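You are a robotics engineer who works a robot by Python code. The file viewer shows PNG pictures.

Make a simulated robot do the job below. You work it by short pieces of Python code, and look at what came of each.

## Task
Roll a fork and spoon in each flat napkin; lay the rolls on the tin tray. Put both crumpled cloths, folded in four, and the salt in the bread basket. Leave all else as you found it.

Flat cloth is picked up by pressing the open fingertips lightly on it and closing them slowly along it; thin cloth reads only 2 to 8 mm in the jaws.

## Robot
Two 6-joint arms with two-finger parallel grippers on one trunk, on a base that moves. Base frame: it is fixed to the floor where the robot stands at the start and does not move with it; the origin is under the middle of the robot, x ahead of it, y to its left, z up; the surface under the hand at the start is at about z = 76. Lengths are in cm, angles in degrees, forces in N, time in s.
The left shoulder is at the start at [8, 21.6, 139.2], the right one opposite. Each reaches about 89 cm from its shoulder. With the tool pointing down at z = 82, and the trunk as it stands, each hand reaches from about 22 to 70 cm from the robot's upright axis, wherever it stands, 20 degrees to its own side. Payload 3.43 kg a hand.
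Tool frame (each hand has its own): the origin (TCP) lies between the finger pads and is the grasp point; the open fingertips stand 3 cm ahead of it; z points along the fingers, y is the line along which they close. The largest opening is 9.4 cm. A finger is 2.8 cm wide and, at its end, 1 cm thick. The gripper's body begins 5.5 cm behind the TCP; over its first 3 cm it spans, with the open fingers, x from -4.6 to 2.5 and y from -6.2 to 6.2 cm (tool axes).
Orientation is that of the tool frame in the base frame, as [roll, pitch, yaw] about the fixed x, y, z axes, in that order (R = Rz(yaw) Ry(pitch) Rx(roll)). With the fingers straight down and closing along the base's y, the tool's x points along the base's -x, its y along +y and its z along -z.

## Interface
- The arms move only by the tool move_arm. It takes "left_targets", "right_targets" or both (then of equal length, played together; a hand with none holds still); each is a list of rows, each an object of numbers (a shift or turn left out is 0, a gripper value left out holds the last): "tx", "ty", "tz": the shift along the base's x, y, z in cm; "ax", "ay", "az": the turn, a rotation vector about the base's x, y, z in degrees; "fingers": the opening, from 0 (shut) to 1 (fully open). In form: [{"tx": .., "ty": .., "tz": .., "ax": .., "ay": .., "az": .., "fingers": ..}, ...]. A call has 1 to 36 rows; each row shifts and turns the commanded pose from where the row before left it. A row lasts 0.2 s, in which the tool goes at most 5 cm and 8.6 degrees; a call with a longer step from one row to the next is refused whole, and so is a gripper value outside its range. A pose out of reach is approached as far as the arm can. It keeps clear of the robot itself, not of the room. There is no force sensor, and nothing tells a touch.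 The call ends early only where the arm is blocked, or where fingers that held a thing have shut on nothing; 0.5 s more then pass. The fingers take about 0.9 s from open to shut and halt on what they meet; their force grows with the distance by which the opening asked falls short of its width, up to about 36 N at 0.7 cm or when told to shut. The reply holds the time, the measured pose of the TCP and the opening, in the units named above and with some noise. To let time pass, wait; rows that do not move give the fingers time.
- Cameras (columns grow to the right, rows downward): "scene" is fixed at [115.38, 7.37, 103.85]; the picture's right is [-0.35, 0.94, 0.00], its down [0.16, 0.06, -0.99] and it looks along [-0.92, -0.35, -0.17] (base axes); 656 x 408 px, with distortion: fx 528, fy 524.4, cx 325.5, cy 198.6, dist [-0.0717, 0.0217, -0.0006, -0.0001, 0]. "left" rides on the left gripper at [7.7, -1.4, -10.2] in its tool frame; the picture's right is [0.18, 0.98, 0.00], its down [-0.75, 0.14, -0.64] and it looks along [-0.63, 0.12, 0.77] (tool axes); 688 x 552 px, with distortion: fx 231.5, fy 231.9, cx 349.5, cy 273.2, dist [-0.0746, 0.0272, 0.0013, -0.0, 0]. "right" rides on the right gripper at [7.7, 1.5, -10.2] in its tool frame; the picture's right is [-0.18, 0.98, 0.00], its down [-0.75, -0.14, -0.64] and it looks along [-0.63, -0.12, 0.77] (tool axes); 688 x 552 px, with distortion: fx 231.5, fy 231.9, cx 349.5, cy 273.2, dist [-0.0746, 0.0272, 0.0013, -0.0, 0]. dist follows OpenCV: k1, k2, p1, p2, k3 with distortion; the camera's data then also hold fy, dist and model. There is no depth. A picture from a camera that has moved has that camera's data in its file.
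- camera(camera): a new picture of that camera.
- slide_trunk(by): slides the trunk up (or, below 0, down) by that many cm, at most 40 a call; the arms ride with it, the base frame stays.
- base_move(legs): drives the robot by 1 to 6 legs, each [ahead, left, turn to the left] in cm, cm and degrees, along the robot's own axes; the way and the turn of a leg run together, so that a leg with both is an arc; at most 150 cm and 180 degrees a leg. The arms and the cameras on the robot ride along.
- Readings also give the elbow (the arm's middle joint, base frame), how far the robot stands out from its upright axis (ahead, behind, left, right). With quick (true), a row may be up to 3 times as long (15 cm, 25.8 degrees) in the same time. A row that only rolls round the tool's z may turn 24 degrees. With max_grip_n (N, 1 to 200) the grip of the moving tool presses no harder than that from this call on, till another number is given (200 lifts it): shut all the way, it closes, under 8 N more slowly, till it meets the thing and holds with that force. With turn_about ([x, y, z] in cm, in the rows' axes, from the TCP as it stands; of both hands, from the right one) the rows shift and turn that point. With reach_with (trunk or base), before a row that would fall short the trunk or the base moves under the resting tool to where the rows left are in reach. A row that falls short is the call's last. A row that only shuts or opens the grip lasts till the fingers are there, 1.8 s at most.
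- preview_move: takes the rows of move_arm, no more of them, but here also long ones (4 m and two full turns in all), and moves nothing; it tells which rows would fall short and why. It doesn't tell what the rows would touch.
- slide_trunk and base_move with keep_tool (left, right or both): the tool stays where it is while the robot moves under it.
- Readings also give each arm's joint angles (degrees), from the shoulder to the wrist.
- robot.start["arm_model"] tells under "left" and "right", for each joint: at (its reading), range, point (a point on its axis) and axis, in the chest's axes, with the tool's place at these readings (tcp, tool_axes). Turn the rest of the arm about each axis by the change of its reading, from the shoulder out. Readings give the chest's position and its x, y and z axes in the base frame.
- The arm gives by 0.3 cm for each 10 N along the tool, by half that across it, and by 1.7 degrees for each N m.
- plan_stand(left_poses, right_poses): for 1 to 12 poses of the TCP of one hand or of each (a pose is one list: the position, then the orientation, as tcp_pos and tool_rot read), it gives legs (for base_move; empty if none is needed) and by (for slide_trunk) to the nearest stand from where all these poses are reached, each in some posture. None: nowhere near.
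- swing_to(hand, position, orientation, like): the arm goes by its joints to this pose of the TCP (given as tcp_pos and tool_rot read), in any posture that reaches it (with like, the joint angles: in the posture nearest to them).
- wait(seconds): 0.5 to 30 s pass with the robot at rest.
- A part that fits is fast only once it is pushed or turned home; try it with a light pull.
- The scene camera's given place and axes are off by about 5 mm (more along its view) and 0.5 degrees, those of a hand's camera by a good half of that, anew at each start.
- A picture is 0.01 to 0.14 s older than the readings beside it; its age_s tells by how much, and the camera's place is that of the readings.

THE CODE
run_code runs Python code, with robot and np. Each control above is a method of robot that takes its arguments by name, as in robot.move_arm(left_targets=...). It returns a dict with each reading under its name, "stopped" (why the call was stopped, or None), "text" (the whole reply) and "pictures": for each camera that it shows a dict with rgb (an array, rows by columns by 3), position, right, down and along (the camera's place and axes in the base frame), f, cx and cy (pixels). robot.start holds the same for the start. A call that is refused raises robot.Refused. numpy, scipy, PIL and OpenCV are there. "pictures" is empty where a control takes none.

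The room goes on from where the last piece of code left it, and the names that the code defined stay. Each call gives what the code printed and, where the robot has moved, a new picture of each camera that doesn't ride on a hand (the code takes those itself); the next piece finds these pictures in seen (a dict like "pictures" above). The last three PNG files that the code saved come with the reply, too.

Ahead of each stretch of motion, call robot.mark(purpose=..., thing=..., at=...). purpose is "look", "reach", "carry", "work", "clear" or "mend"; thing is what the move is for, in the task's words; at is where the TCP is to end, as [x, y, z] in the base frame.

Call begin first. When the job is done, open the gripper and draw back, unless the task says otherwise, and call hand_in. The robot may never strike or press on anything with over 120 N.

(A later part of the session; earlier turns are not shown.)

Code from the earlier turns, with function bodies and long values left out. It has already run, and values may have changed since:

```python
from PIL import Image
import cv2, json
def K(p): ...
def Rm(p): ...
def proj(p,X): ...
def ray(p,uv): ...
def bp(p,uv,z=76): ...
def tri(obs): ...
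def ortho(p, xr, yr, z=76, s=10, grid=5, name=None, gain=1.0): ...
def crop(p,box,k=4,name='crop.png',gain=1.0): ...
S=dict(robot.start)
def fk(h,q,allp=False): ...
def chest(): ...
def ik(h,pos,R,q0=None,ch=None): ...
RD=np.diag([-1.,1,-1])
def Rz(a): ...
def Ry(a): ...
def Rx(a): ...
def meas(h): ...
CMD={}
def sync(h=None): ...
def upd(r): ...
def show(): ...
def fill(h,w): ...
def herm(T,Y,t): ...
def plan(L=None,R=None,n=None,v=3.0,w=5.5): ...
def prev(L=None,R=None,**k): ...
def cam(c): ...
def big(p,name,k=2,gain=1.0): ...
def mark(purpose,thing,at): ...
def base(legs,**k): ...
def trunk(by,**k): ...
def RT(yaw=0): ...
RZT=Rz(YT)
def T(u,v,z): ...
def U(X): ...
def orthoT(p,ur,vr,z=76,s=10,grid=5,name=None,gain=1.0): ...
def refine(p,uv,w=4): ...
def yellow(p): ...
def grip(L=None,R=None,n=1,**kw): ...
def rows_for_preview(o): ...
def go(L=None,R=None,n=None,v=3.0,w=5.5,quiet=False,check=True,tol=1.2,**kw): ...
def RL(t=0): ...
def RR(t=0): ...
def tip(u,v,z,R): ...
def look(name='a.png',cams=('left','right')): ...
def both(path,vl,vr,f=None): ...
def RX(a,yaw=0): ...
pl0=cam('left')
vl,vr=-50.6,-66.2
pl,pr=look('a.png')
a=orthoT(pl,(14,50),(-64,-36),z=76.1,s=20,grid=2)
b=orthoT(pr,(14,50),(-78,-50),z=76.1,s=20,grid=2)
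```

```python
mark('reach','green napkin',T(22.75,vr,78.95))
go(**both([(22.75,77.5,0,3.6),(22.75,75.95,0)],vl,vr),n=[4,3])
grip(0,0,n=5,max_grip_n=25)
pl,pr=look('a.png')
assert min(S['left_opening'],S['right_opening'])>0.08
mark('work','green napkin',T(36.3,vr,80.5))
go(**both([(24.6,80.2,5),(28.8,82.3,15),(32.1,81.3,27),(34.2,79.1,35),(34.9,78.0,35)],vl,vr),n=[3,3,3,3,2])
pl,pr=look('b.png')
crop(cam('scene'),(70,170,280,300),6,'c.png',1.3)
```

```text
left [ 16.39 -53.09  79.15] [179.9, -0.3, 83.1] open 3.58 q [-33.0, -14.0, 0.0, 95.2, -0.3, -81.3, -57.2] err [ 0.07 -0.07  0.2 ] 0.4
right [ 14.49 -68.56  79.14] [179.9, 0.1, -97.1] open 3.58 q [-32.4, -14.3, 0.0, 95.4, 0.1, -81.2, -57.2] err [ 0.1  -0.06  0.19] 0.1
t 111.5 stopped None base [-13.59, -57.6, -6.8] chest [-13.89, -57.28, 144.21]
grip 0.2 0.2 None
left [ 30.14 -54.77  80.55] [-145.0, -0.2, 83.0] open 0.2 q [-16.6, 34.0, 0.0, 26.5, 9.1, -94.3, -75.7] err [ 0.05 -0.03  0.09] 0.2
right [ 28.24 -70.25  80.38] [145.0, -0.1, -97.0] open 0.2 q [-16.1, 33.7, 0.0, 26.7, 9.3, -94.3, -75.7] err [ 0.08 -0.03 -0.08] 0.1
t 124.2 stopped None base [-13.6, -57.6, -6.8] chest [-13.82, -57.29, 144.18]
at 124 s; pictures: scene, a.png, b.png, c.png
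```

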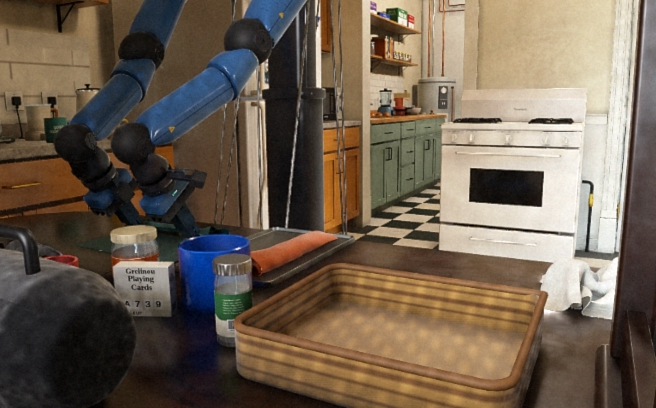

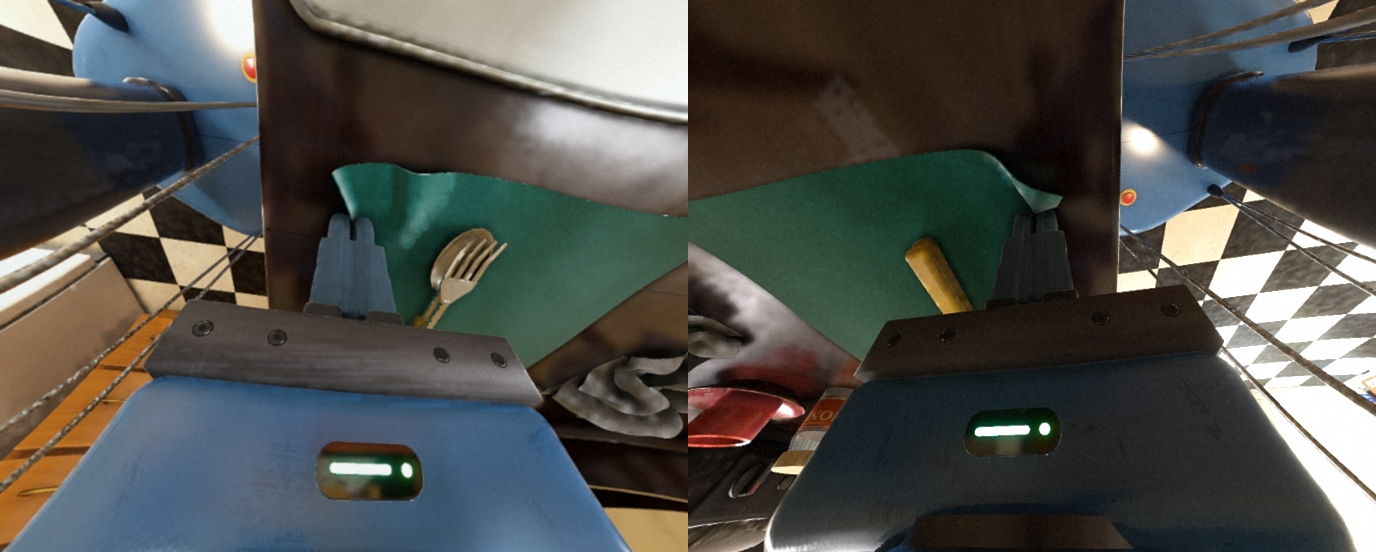

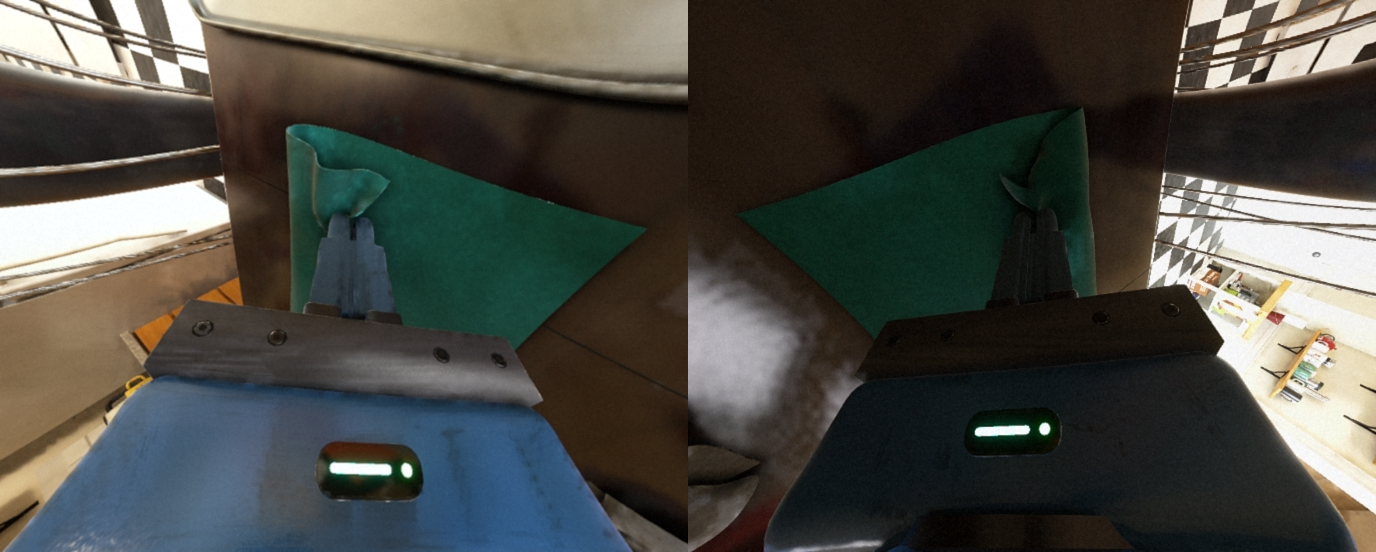

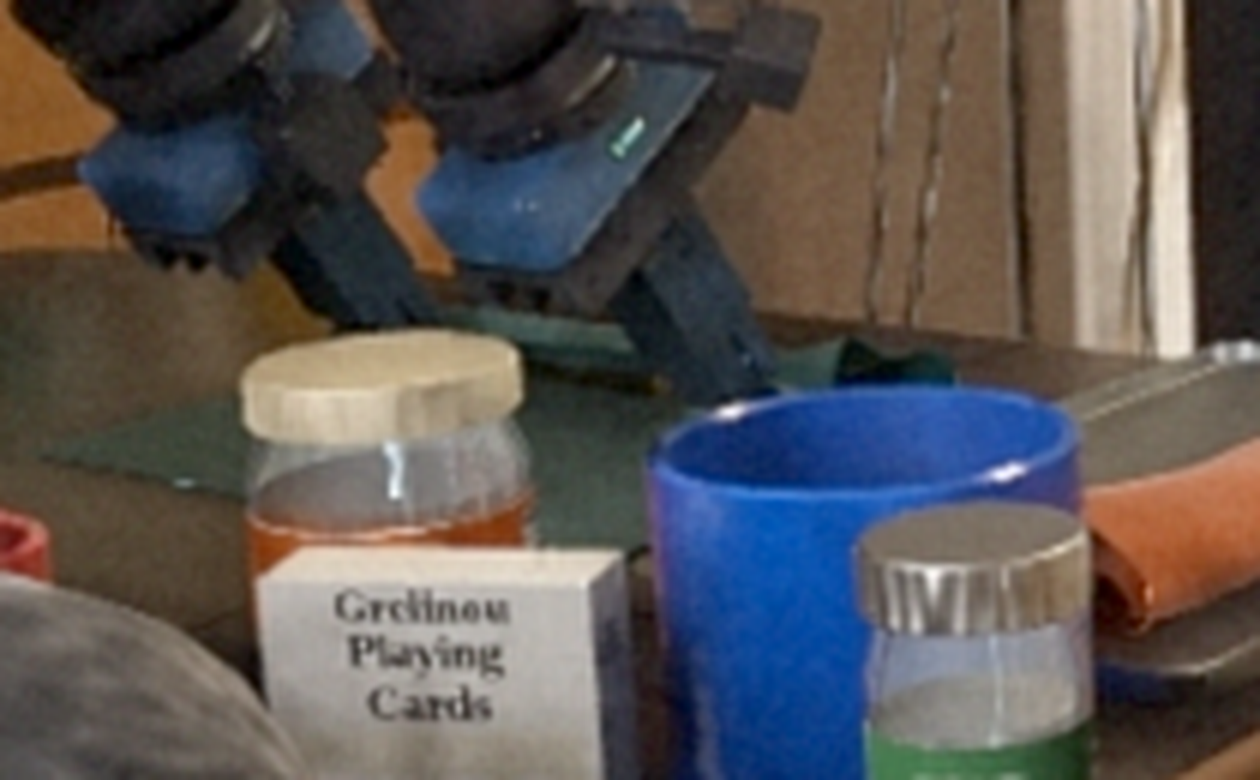

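```python
mark('clear','green napkin',T(42,vr,85))
grip(1.6,1.6)
go(**both([(37.8,79.2,27,2.2),(42,82,3,3.6)],vl,vr),n=[3,5])
pl,pr=look('a.png')
a=orthoT(pl,(24,52),(-64,-38),z=76.1,s=20,grid=2,gain=1.3); b=orthoT(pr,(24,52),(-78,-52),z=76.1,s=20,grid=2,gain=1.5)
Image.fromarray(np.hstack([a,b])).save('b.png')
```

```text
grip 1.6 1.59 None
left [ 35.64 -55.42  85.08] [-176.9, -0.3, 82.8] open 3.6 q [-18.5, 14.5, 0.0, 74.2, 0.7, -91.7, -72.0] err [0.06 0.   0.08] 0.3
right [ 33.78 -71.    84.91] [176.9, 0.1, -97.1] open 3.58 q [-17.8, 14.1, 0.0, 74.3, 1.1, -91.4, -71.8] err [ 0.13 -0.1  -0.09] 0.1
t 127.1 stopped None base [-13.6, -57.6, -6.8] chest [-13.82, -57.3, 144.18]
at 127 s; pictures: scene, a.png, b.png
```

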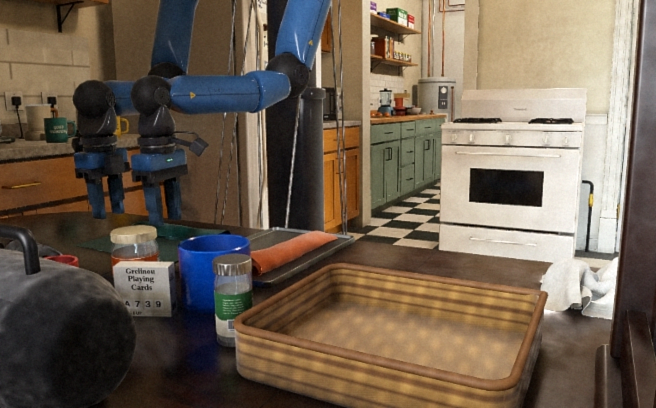

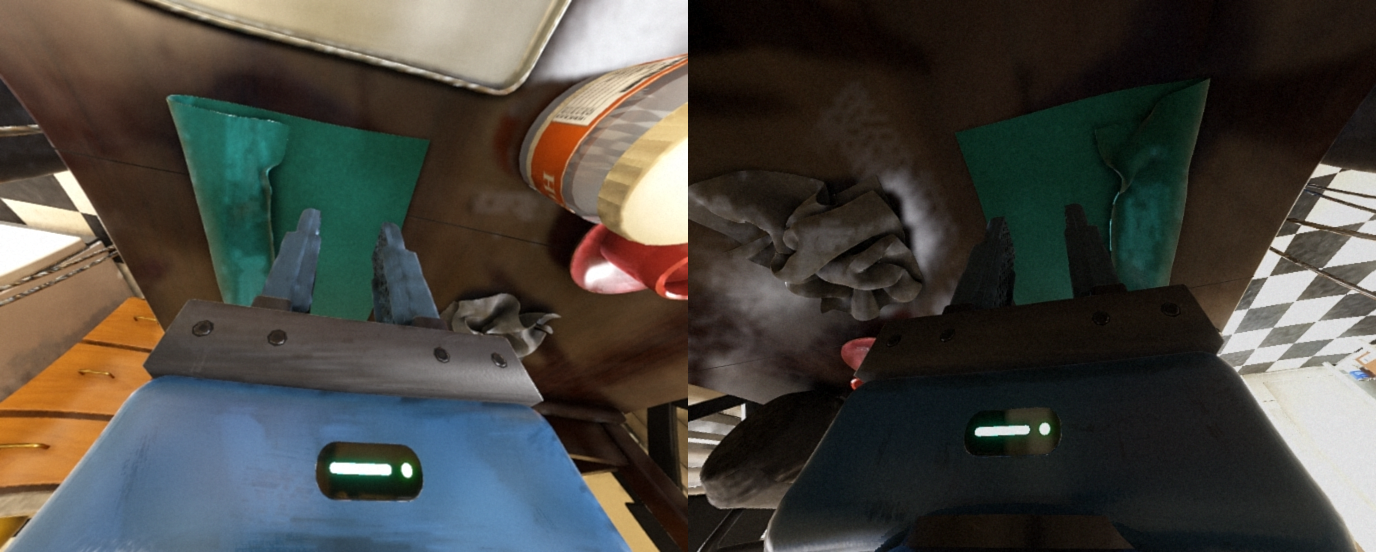

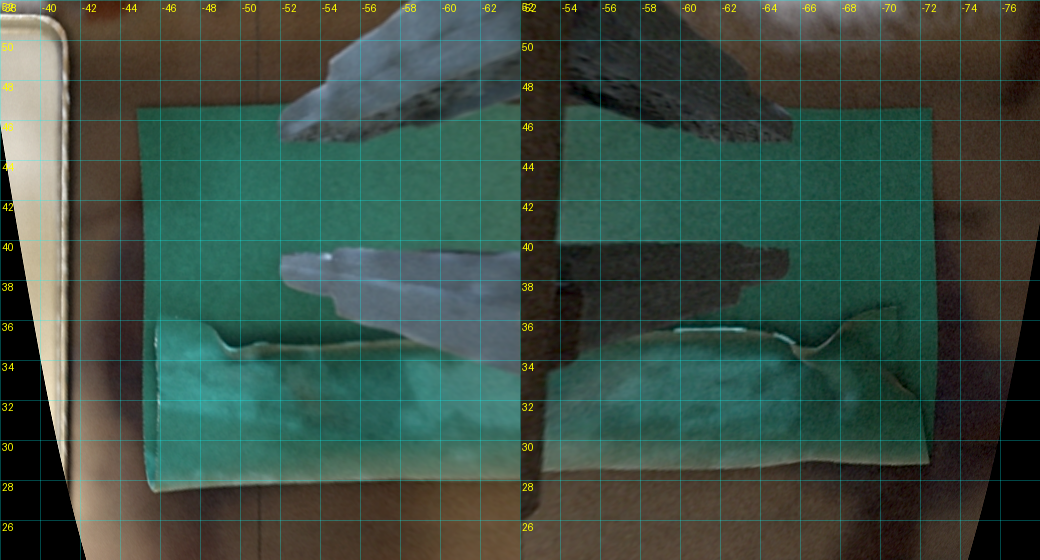

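```python
mark('reach','green napkin',T(44.7,vr,78.95))
go(**both([(44.7,77.8,0,3.6),(44.7,75.95,0)],vl,vr),n=[3,3])
grip(0,0,n=5)
pl,pr=look('a.png')
assert min(S['left_opening'],S['right_opening'])>0.08
mark('work','green napkin',T(22.6,vr,79.6))
go(**both([(41.6,82.8,0),(35,85.7,-10),(28.7,83.6,-24),(24.9,78.3,-35),(24.3,77.1,-35)],vl,vr),n=[4,3,3,3,2])
pl,pr=look('b.png')
a=orthoT(pl,(16,42),(-64,-38),z=77,s=20,grid=2,gain=1.3); b=orthoT(pr,(16,42),(-78,-52),z=77,s=20,grid=2,gain=1.5)
Image.fromarray(np.hstack([a,b])).save('c.png')
for R_,p_ in [(RL(),(31,-60,79.35)),(RT(180),(32.6,-45,87)),(RX(40,180),(32.6,-38.5,80.2))]:
    print('L',ik('left',T(*p_),R_))
for R_,p_ in [(RR(),(31,-60,79.35)),(RT(0),(32.6,-45,87)),(RX(40,0),(32.6,-38.5,80.2)),(RT(0),(32.6,-27.3,79.5))]:
    print('R',ik('right',T(*p_),R_))
```

```text
left [ 38.15 -55.75  79.16] [179.9, -0.3, 82.8] open 3.6 q [-17.9, 20.3, 0.0, 54.4, -0.3, -74.9, -72.5] err [ 0.05 -0.01  0.21] 0.3
right [ 36.32 -71.26  79.16] [180.0, 0.2, -97.0] open 3.58 q [-17.2, 20.0, 0.0, 55.0, 0.2, -75.0, -72.6] err [ 0.15 -0.04  0.21] 0.2
t 128.7 stopped None base [-13.6, -57.6, -6.8] chest [-13.99, -57.27, 144.2]
grip 0.0 0.18 None
Traceback (most recent call last):
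  File "code26", line 6, in <module>
    assert min(S['left_opening'],S['right_opening'])>0.08
           ^^^^^^^^^^^^^^^^^^^^^^^^^^^^^^^^^^^^^^^^^^^^^^
AssertionError
at 142 s; pictures: scene, a.png
```

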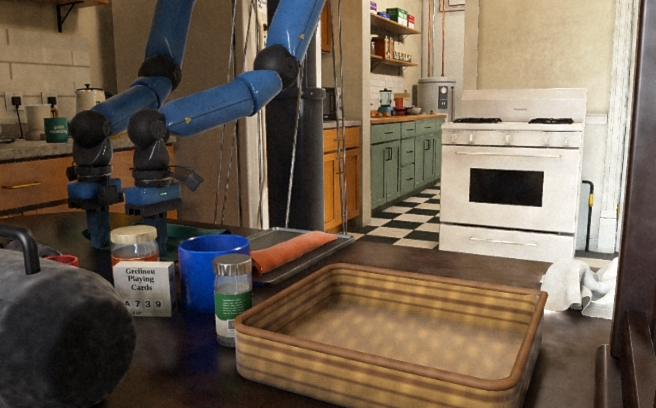

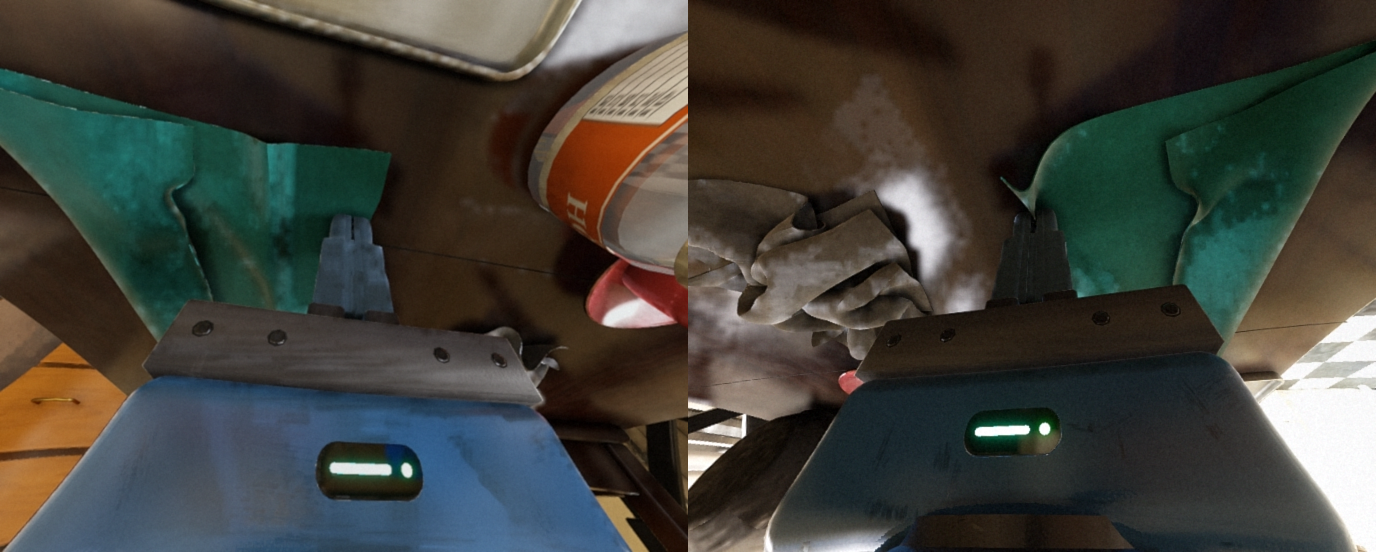

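```python
show()
a=orthoT(pl,(30,50),(-60,-40),z=76.1,s=30,grid=1,gain=1.3); b=orthoT(pr,(30,50),(-76,-56),z=76.1,s=30,grid=1,gain=1.5)
Image.fromarray(np.hstack([a,b])).save('c.png')
```

```text
left [ 38.11 -55.72  79.16] [180.0, 0.0, 82.8] open 0.0 q [-17.8, 20.1, 0.0, 55.0, 0.0, -75.0, -72.7] err [0.01 0.02 0.21] 0.1
right [ 36.41 -71.23  79.16] [-179.9, 0.0, -97.0] open 0.18 q [-17.3, 20.0, 0.0, 55.0, 0.0, -75.0, -72.4] err [ 0.24 -0.01  0.21] 0.1
t 142.1 stopped None base [-13.59, -57.6, -6.8] chest [-13.91, -57.27, 144.19]
at 142 s; pictures: c.png
```

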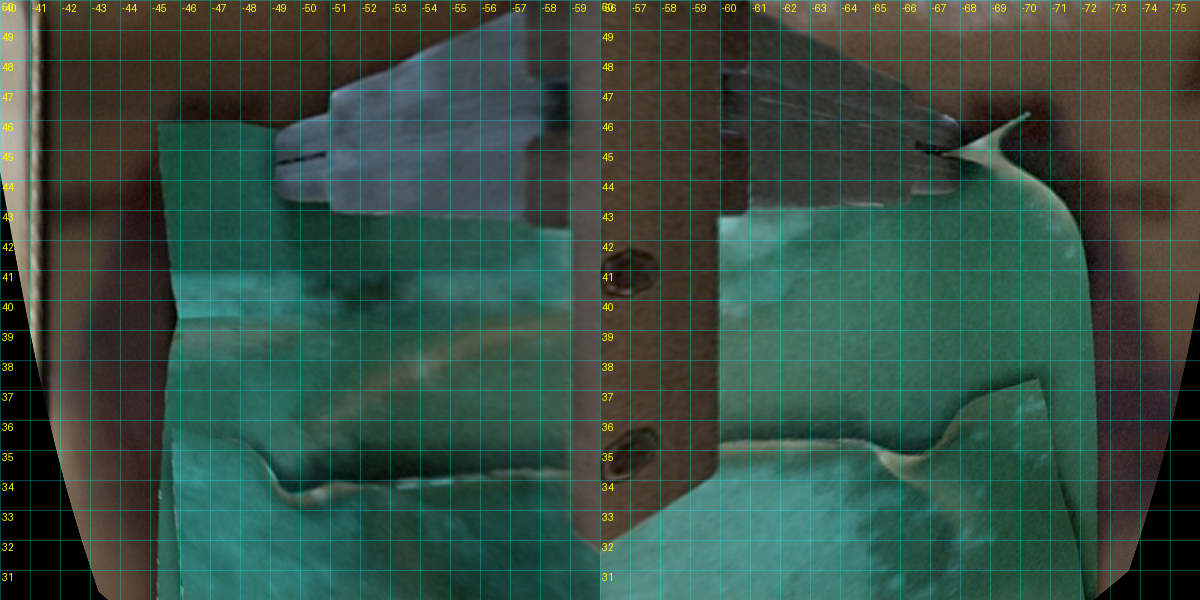

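```python
mark('mend','green napkin',T(44,vl,78.9))
go(L=[tip(44.6,vl,77.0,RL(0))+(0,),tip(44.0,vl,77.0,RL(-0.8))+(3.6,)],n=[2,3],quiet=True)
pl=cam('left')
im=orthoT(pl,(36,50),(-58,-42),z=76.1,s=40,grid=1,gain=1.3,name='c.png')
hsv=cv2.cvtColor(np.array(orthoT(pl,(36,50),(-49.2,-47.5),z=76.1,s=20,grid=0)),cv2.COLOR_RGB2HSV)
m=((hsv[...,0]>60)&(hsv[...,0]<100)&(hsv[...,1]>60)).mean(1)>.5
e=50-np.flatnonzero(m)[0]/20; print('edge',e)
uc=e-1.95
go(L=[tip(uc,vl,75.87,RL(-0.8))],n=[3])
grip(L=0,n=3)
pl,pr=look('a.png')
```

```text
edge 46.85
left [ 38.3  -55.78  79.18] [179.2, -0.1, 82.8] open 3.58 q [-18.0, 20.0, 0.0, 55.1, -0.4, -74.4, -72.5] err [ 0.04 -0.02  0.31] 0.1
right [ 36.41 -71.23  79.16] [-179.9, 0.0, -97.0] open 0.18 q [-17.3, 20.0, 0.0, 55.0, -0.1, -74.9, -72.4] err [ 0.24 -0.01  0.21] 0.1
t 144.5 stopped None base [-13.59, -57.6, -6.8] chest [-13.92, -57.26, 144.2]
grip 0.2 0.18 None
at 146 s; pictures: scene, c.png, a.png
```

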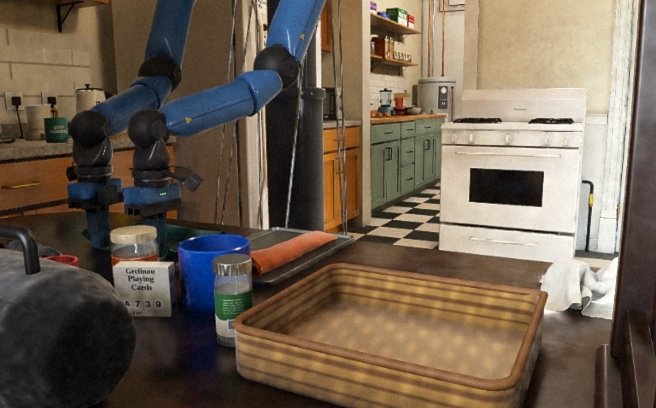

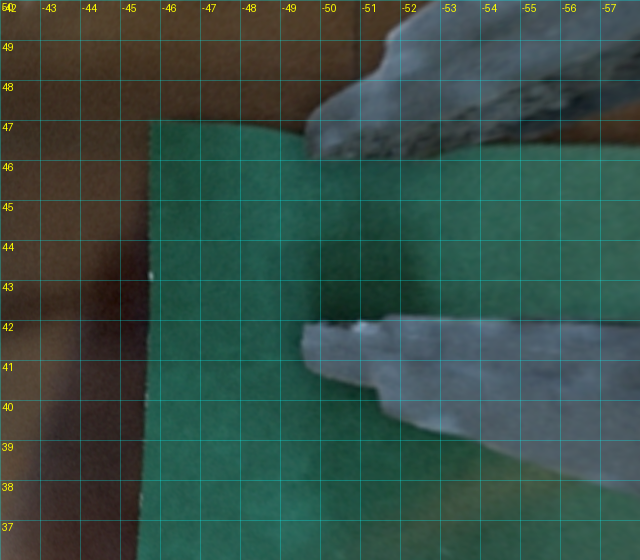

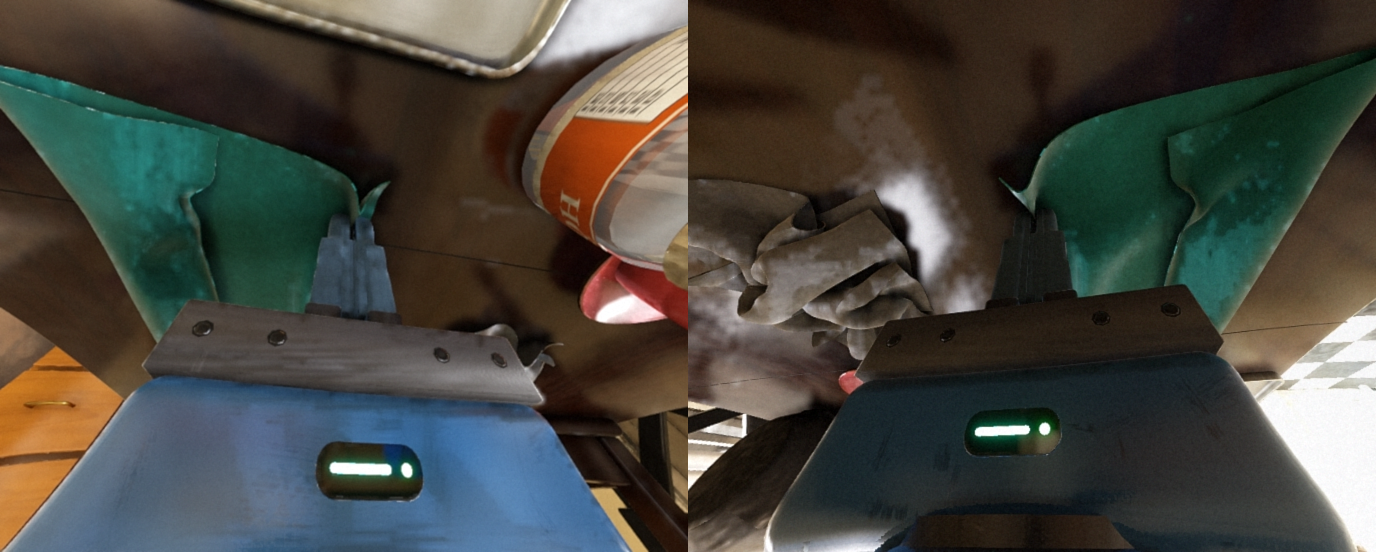

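```python
mark('work','green napkin',T(22.6,vr,79.6))
go(**both([(41.6,82.8,0),(35,85.7,-10),(28.7,83.6,-24),(24.9,78.3,-35),(24.3,77.1,-35)],vl,vr),n=[4,3,3,3,2])
pl,pr=look('b.png')
a=orthoT(pl,(16,42),(-64,-38),z=77,s=20,grid=2,gain=1.3); b=orthoT(pr,(16,42),(-78,-52),z=77,s=20,grid=2,gain=1.5)
Image.fromarray(np.hstack([a,b])).save('c.png')
for R_,p_ in [(RL(),(31,-60,79.35)),(RT(180),(32.6,-45,87)),(RX(40,180),(32.6,-38.5,80.2))]:
    print('L',ik('left',T(*p_),R_))
for R_,p_ in [(RR(),(31,-60,79.35)),(RT(0),(32.6,-45,87)),(RX(40,0),(32.6,-38.5,80.2)),(RT(0),(32.6,-27.3,79.5))]:
    print('R',ik('right',T(*p_),R_))
```

```text
left [ 16.2  -53.06  79.67] [145.1, 0.2, 82.9] open 0.2 q [-54.9, -25.5, 0.0, 97.4, -34.5, -55.0, -19.5] err [ 0.05 -0.06  0.11] 0.2
right [ 14.29 -68.58  79.46] [-145.0, 0.1, -97.2] open 0.18 q [-55.3, -25.5, 0.0, 96.9, -35.1, -55.4, -17.9] err [ 0.07 -0.1  -0.1 ] 0.1
t 149.7 stopped None base [-13.59, -57.6, -6.8] chest [-13.84, -57.28, 144.19]
L (array([-38.,   5.,   0.,  76.,   0., -81., -52.]), 0.0)
L (array([ -15.,   -5.,    0.,  101.,   -0.,  -96., -166.]), 0.0)
L (array([ -26.,    2.,    0.,   72.,  -36.,  -93., -151.]), 0.0)
R (array([-34.,   2.,   0.,  80.,   0., -82., -56.]), 0.0)
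R (array([-48.,  19.,   0.,  72.,   0., -90.,  48.]), 0.0)
R (array([-42.,  16.,   0.,  53.,  40., -48.,  21.]), 0.0)
R (array([-59.,  47.,   0.,  12.,   0., -54.,  59.]), 6.3)
at 150 s; pictures: scene, b.png, c.png
```

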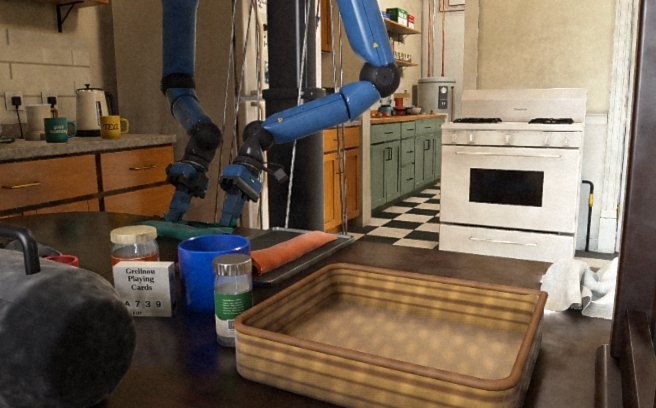

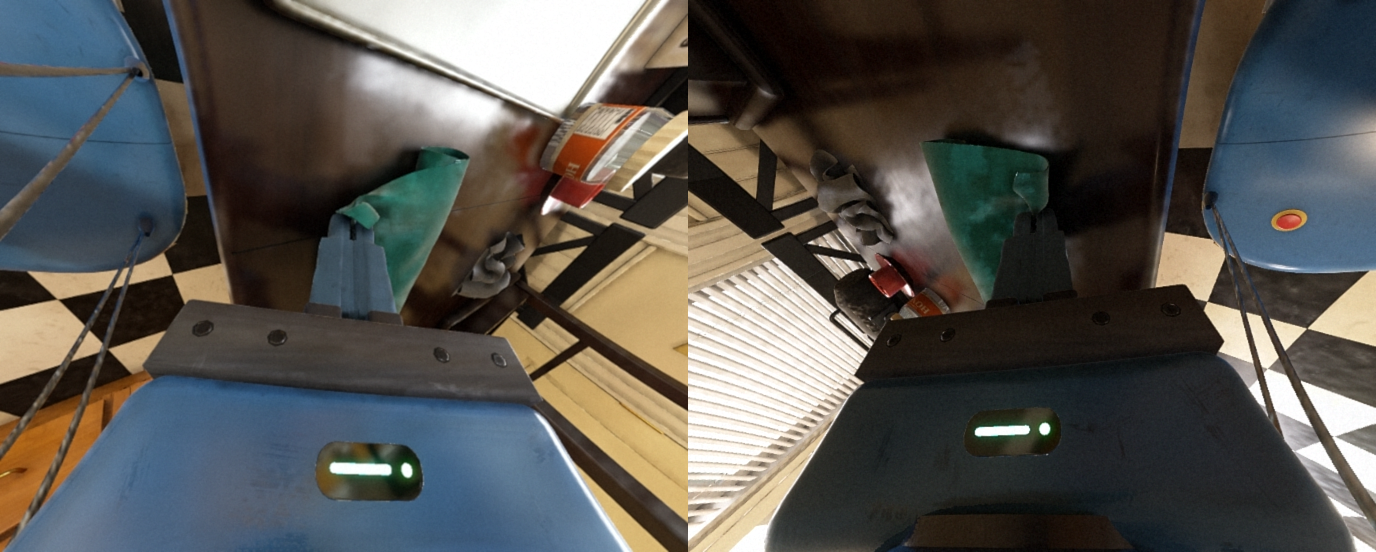

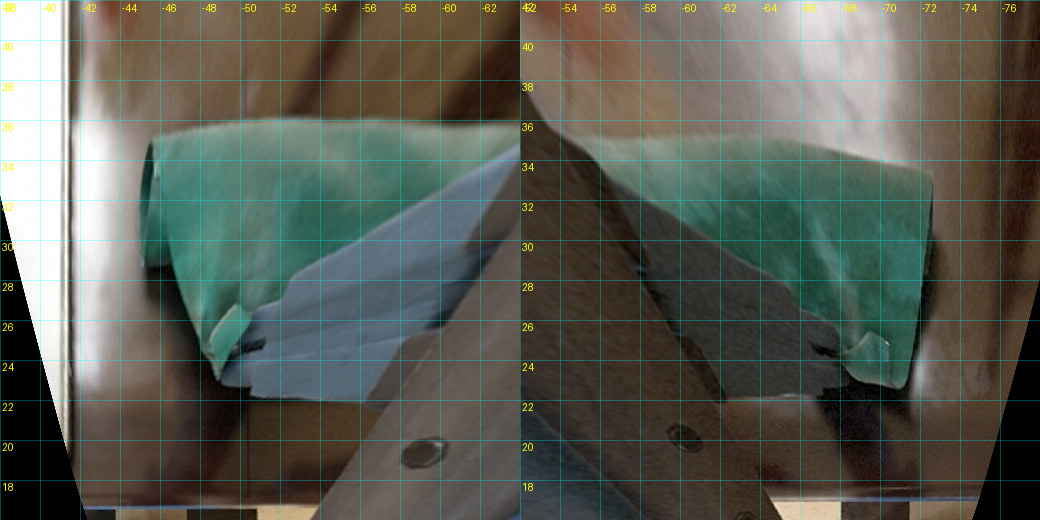

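```python
mark('clear','green napkin',T(31,-61,86))
grip(1.6,1.6)
d=both([(21.5,78.4,-28,2.4)],vl,vr)
go(L=d['L']+[(T(22,-45,86),RL(-8),3.6),(T(27,-36,89),RT(-70),5)],R=d['R']+[(T(22,-65,85),RR(-8),5),(T(31,-60.8,86),RR(),7.3)],n=[3,4,4])
pl,pr=look('a.png')
a=orthoT(pl,(16,42),(-64,-38),z=77,s=20,grid=2,gain=1.3); b=orthoT(pr,(16,42),(-76,-46),z=77,s=20,grid=2,gain=1.5)
Image.fromarray(np.hstack([a,b])).save('b.png')
```

```text
grip 1.6 1.54 None
left [ 22.38 -39.1   89.1 ] [179.9, 0.0, 102.7] open 4.99 q [1.6, -15.4, 0.0, 114.5, 0.0, -99.0, -72.2] err [ 0.04 -0.04  0.1 ] 0.2
right [ 23.29 -64.28  86.  ] [180.0, 0.1, -97.0] open 7.28 q [-32.4, -0.7, 0.0, 94.8, 0.2, -94.1, -57.2] err [ 0.04 -0.11  0.  ] 0.1
t 153.9 stopped None base [-13.59, -57.6, -6.8] chest [-13.86, -57.29, 144.19]
at 154 s; pictures: scene, a.png, b.png
```

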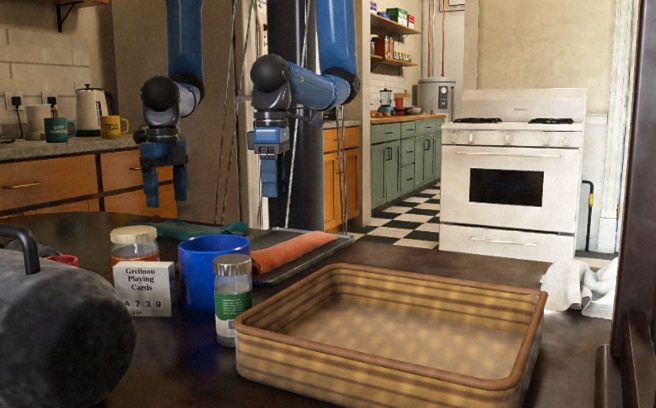

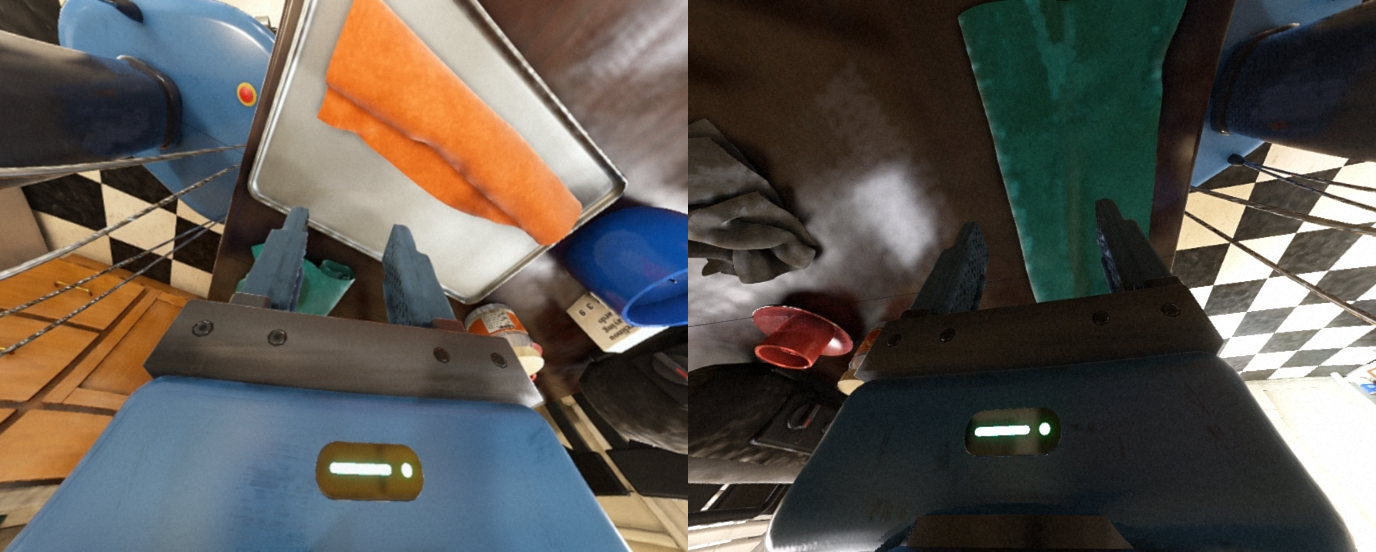

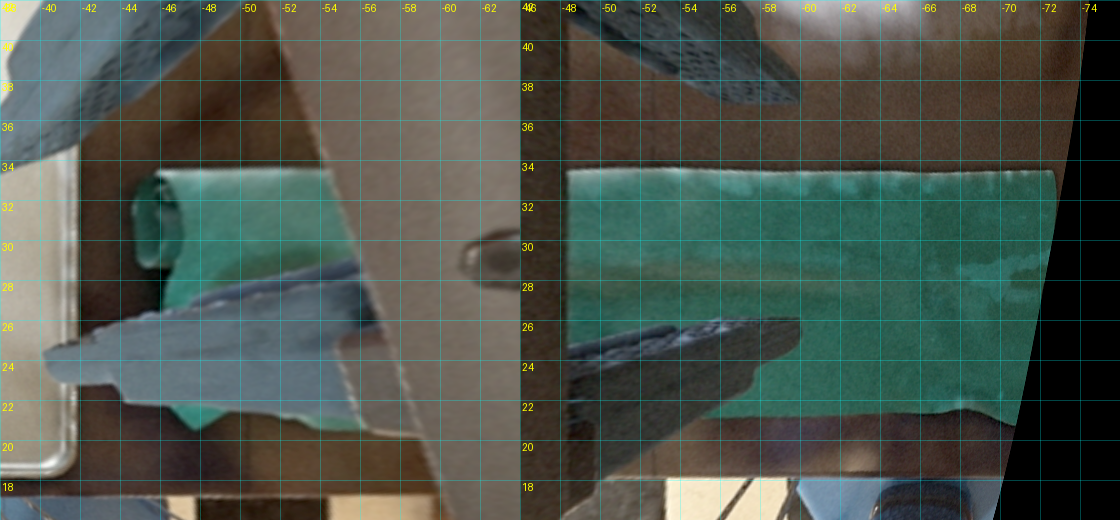

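```python
mark('reach','green roll',T(31,-59.9,79.35))
go(R=[(T(31,-59.9,82),RR(),7.2),(T(31,-59.9,79.35),)],L=[(T(28,-28,90),RT(-45)),(T(28,-20,91),RT(-25))],n=[4,3],quiet=True)
grip(R=0,n=3,max_grip_n=15)
assert 1.4<S['right_opening']<4
mark('carry','green roll',T(32.6,-38,80.2))
go(R=[(T(30.5,-59.9,84),),(T(30.8,-58.5,88.3),RT(82)),(T(32,-48,88.5),RT(25)),(T(32.6,-41.3,87.8),RT(0))],n=[4,3,None,None],v=2.6,w=6.5)
pl,pr=look('a.png')
crop(cam('scene'),(150,150,360,300),6,'c.png',1.4)
```

```text
grip 4.99 2.17 None
left [ 25.4  -23.29  91.08] [-179.8, 0.0, 148.0] open 4.99 q [31.9, -5.7, 0.0, 109.2, 0.1, -103.7, -57.3] err [0.09 0.02 0.08] 0.2
right [ 27.3  -45.06  87.7 ] [179.9, -0.1, 172.8] open 2.17 q [-50.8, 23.8, 0.0, 65.1, 0.1, -88.9, 51.3] err [ 0.05 -0.05 -0.1 ] 0.2
t 163.8 stopped None base [-13.59, -57.6, -6.8] chest [-13.81, -57.29, 144.18]
at 165 s; pictures: scene, a.png, c.png
```

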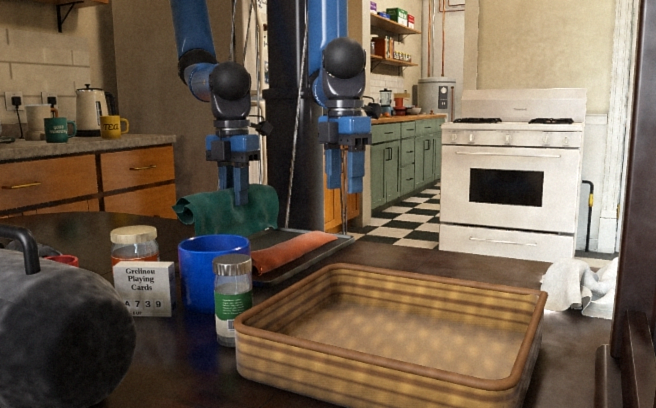

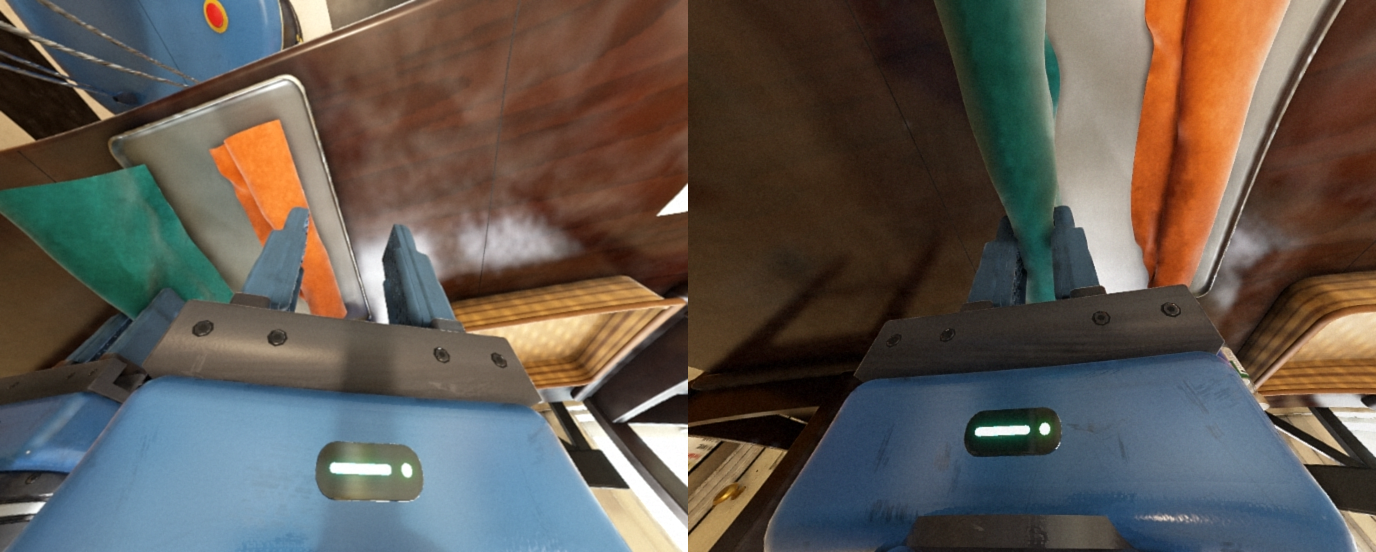

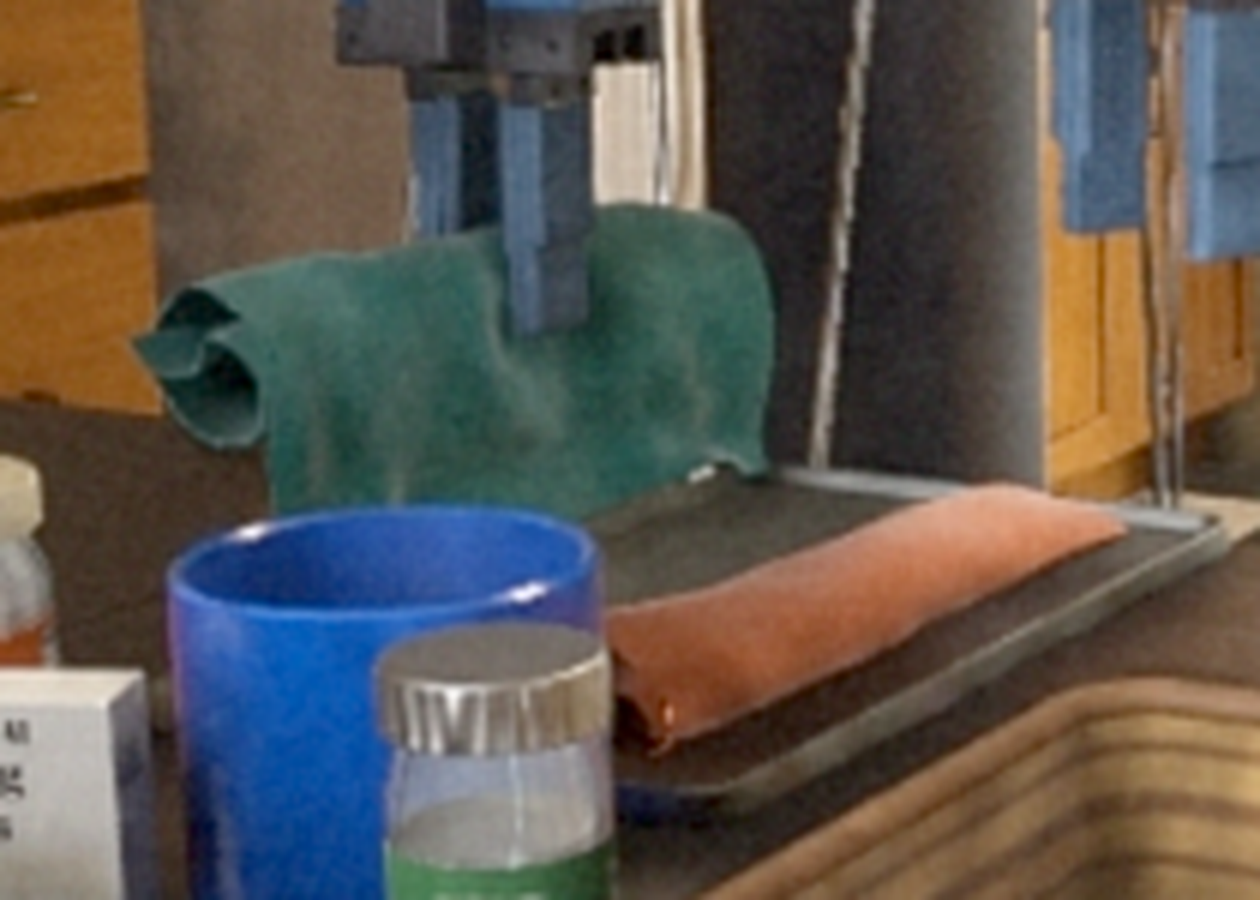

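```python
go(R=[tip(32.6,-38.6,81.6,RX(8)),tip(32.6,-35.2,79.4,RX(22)),tip(32.6,-35.0,78.3,RX(38)),tip(32.6,-35.9,78.2,RX(50))],n=[3,3,3,3])
pl,pr=look('a.png')
crop(cam('scene'),(150,150,360,300),6,'c.png',1.4)
```

```text
left [ 25.4  -23.28  91.07] [-179.8, 0.0, 148.0] open 4.99 q [31.9, -5.7, 0.0, 109.2, 0.1, -103.7, -57.2] err [0.09 0.03 0.07] 0.2
right [ 27.67 -42.01  80.11] [130.2, 0.0, 172.9] open 2.16 q [-39.6, 16.1, 0.0, 48.4, 57.6, -43.9, 3.7] err [ 0.04 -0.08 -0.02] 0.2
t 167.9 stopped None base [-13.59, -57.6, -6.8] chest [-13.81, -57.28, 144.19]
at 169 s; pictures: scene, a.png, c.png
```

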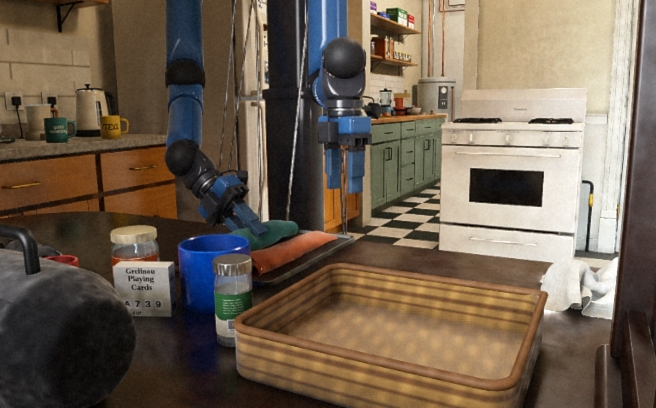

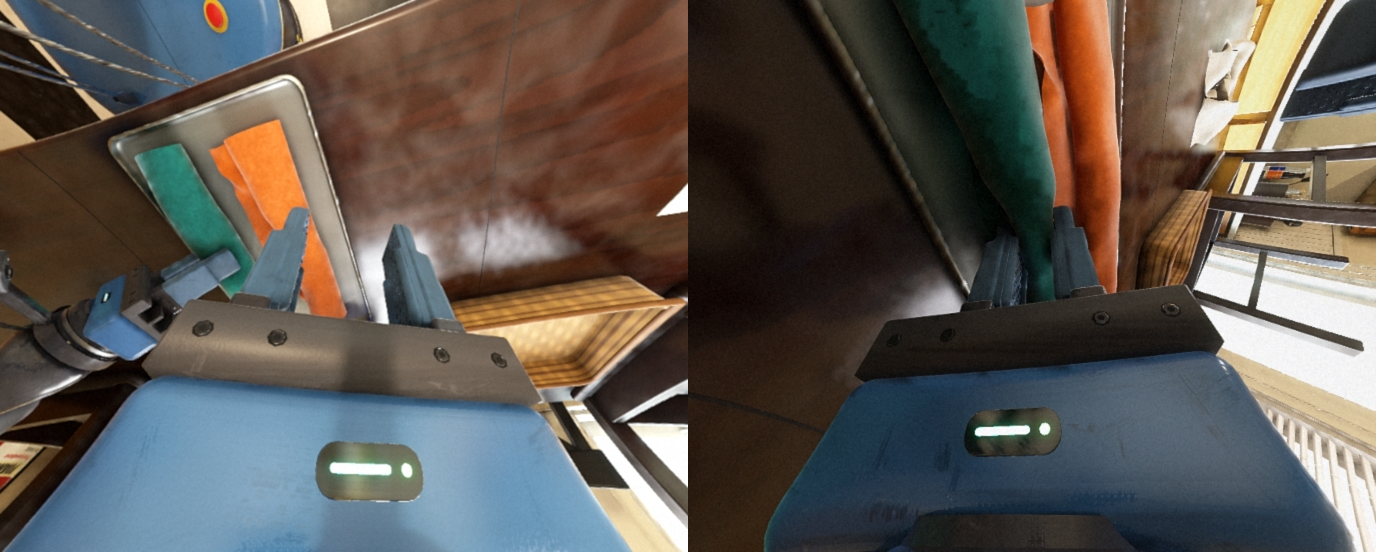

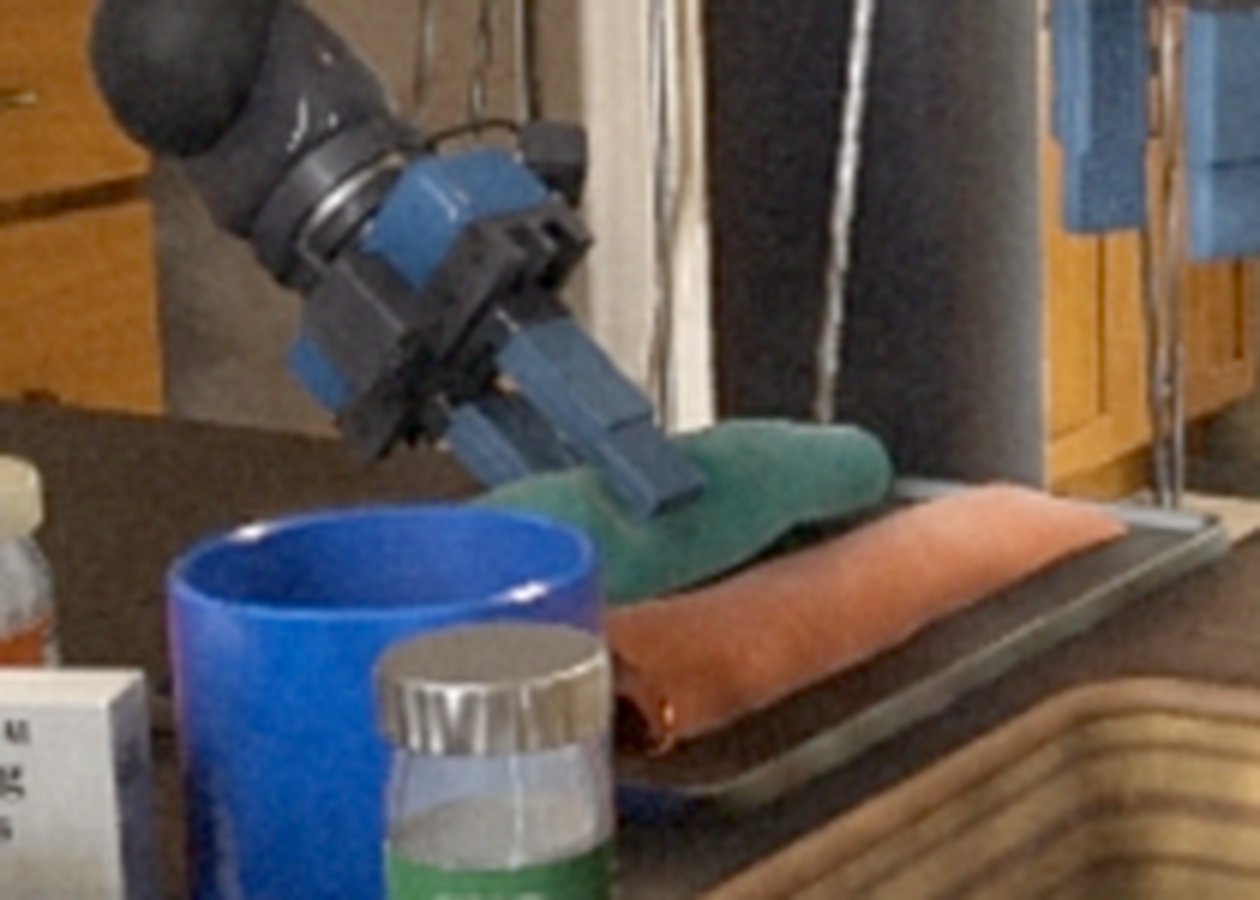

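```python
mark('clear','green roll',T(34,-52,88))
CMD['right'][2]=2.1/9.4
go(R=[tip(32.6,-36.0,78.8,RX(48))+(4.0,)],n=[4],quiet=True)
go(R=[tip(32.6,-39.0,81.3,RX(44))+(4.2,),(T(36,-54,90),RT(0),4.2)],n=[4,None],w=7)
pl,pr=look('a.png')
crop(cam('scene'),(150,150,360,300),6,'c.png',1.4)
a=orthoT(pl,(15,52),(-46,-18),z=77.5,s=20,grid=2); b=orthoT(pr,(15,52),(-46,-18),z=77.5,s=20,grid=2)
Image.fromarray(np.hstack([a,b])).save('b.png')
```

```text
left [ 25.39 -23.28  91.08] [-179.8, 0.0, 148.0] open 4.99 q [31.9, -5.7, 0.0, 109.2, 0.1, -103.7, -57.3] err [0.08 0.03 0.08] 0.2
right [ 29.04 -58.08  89.93] [-180.0, 0.0, 172.7] open 4.05 q [-36.6, 12.1, 0.0, 86.1, 0.0, -98.3, 37.2] err [-0.01 -0.04 -0.07] 0.2
t 173.2 stopped None base [-13.59, -57.6, -6.8] chest [-13.82, -57.28, 144.18]
at 173 s; pictures: scene, a.png, c.png, b.png
```

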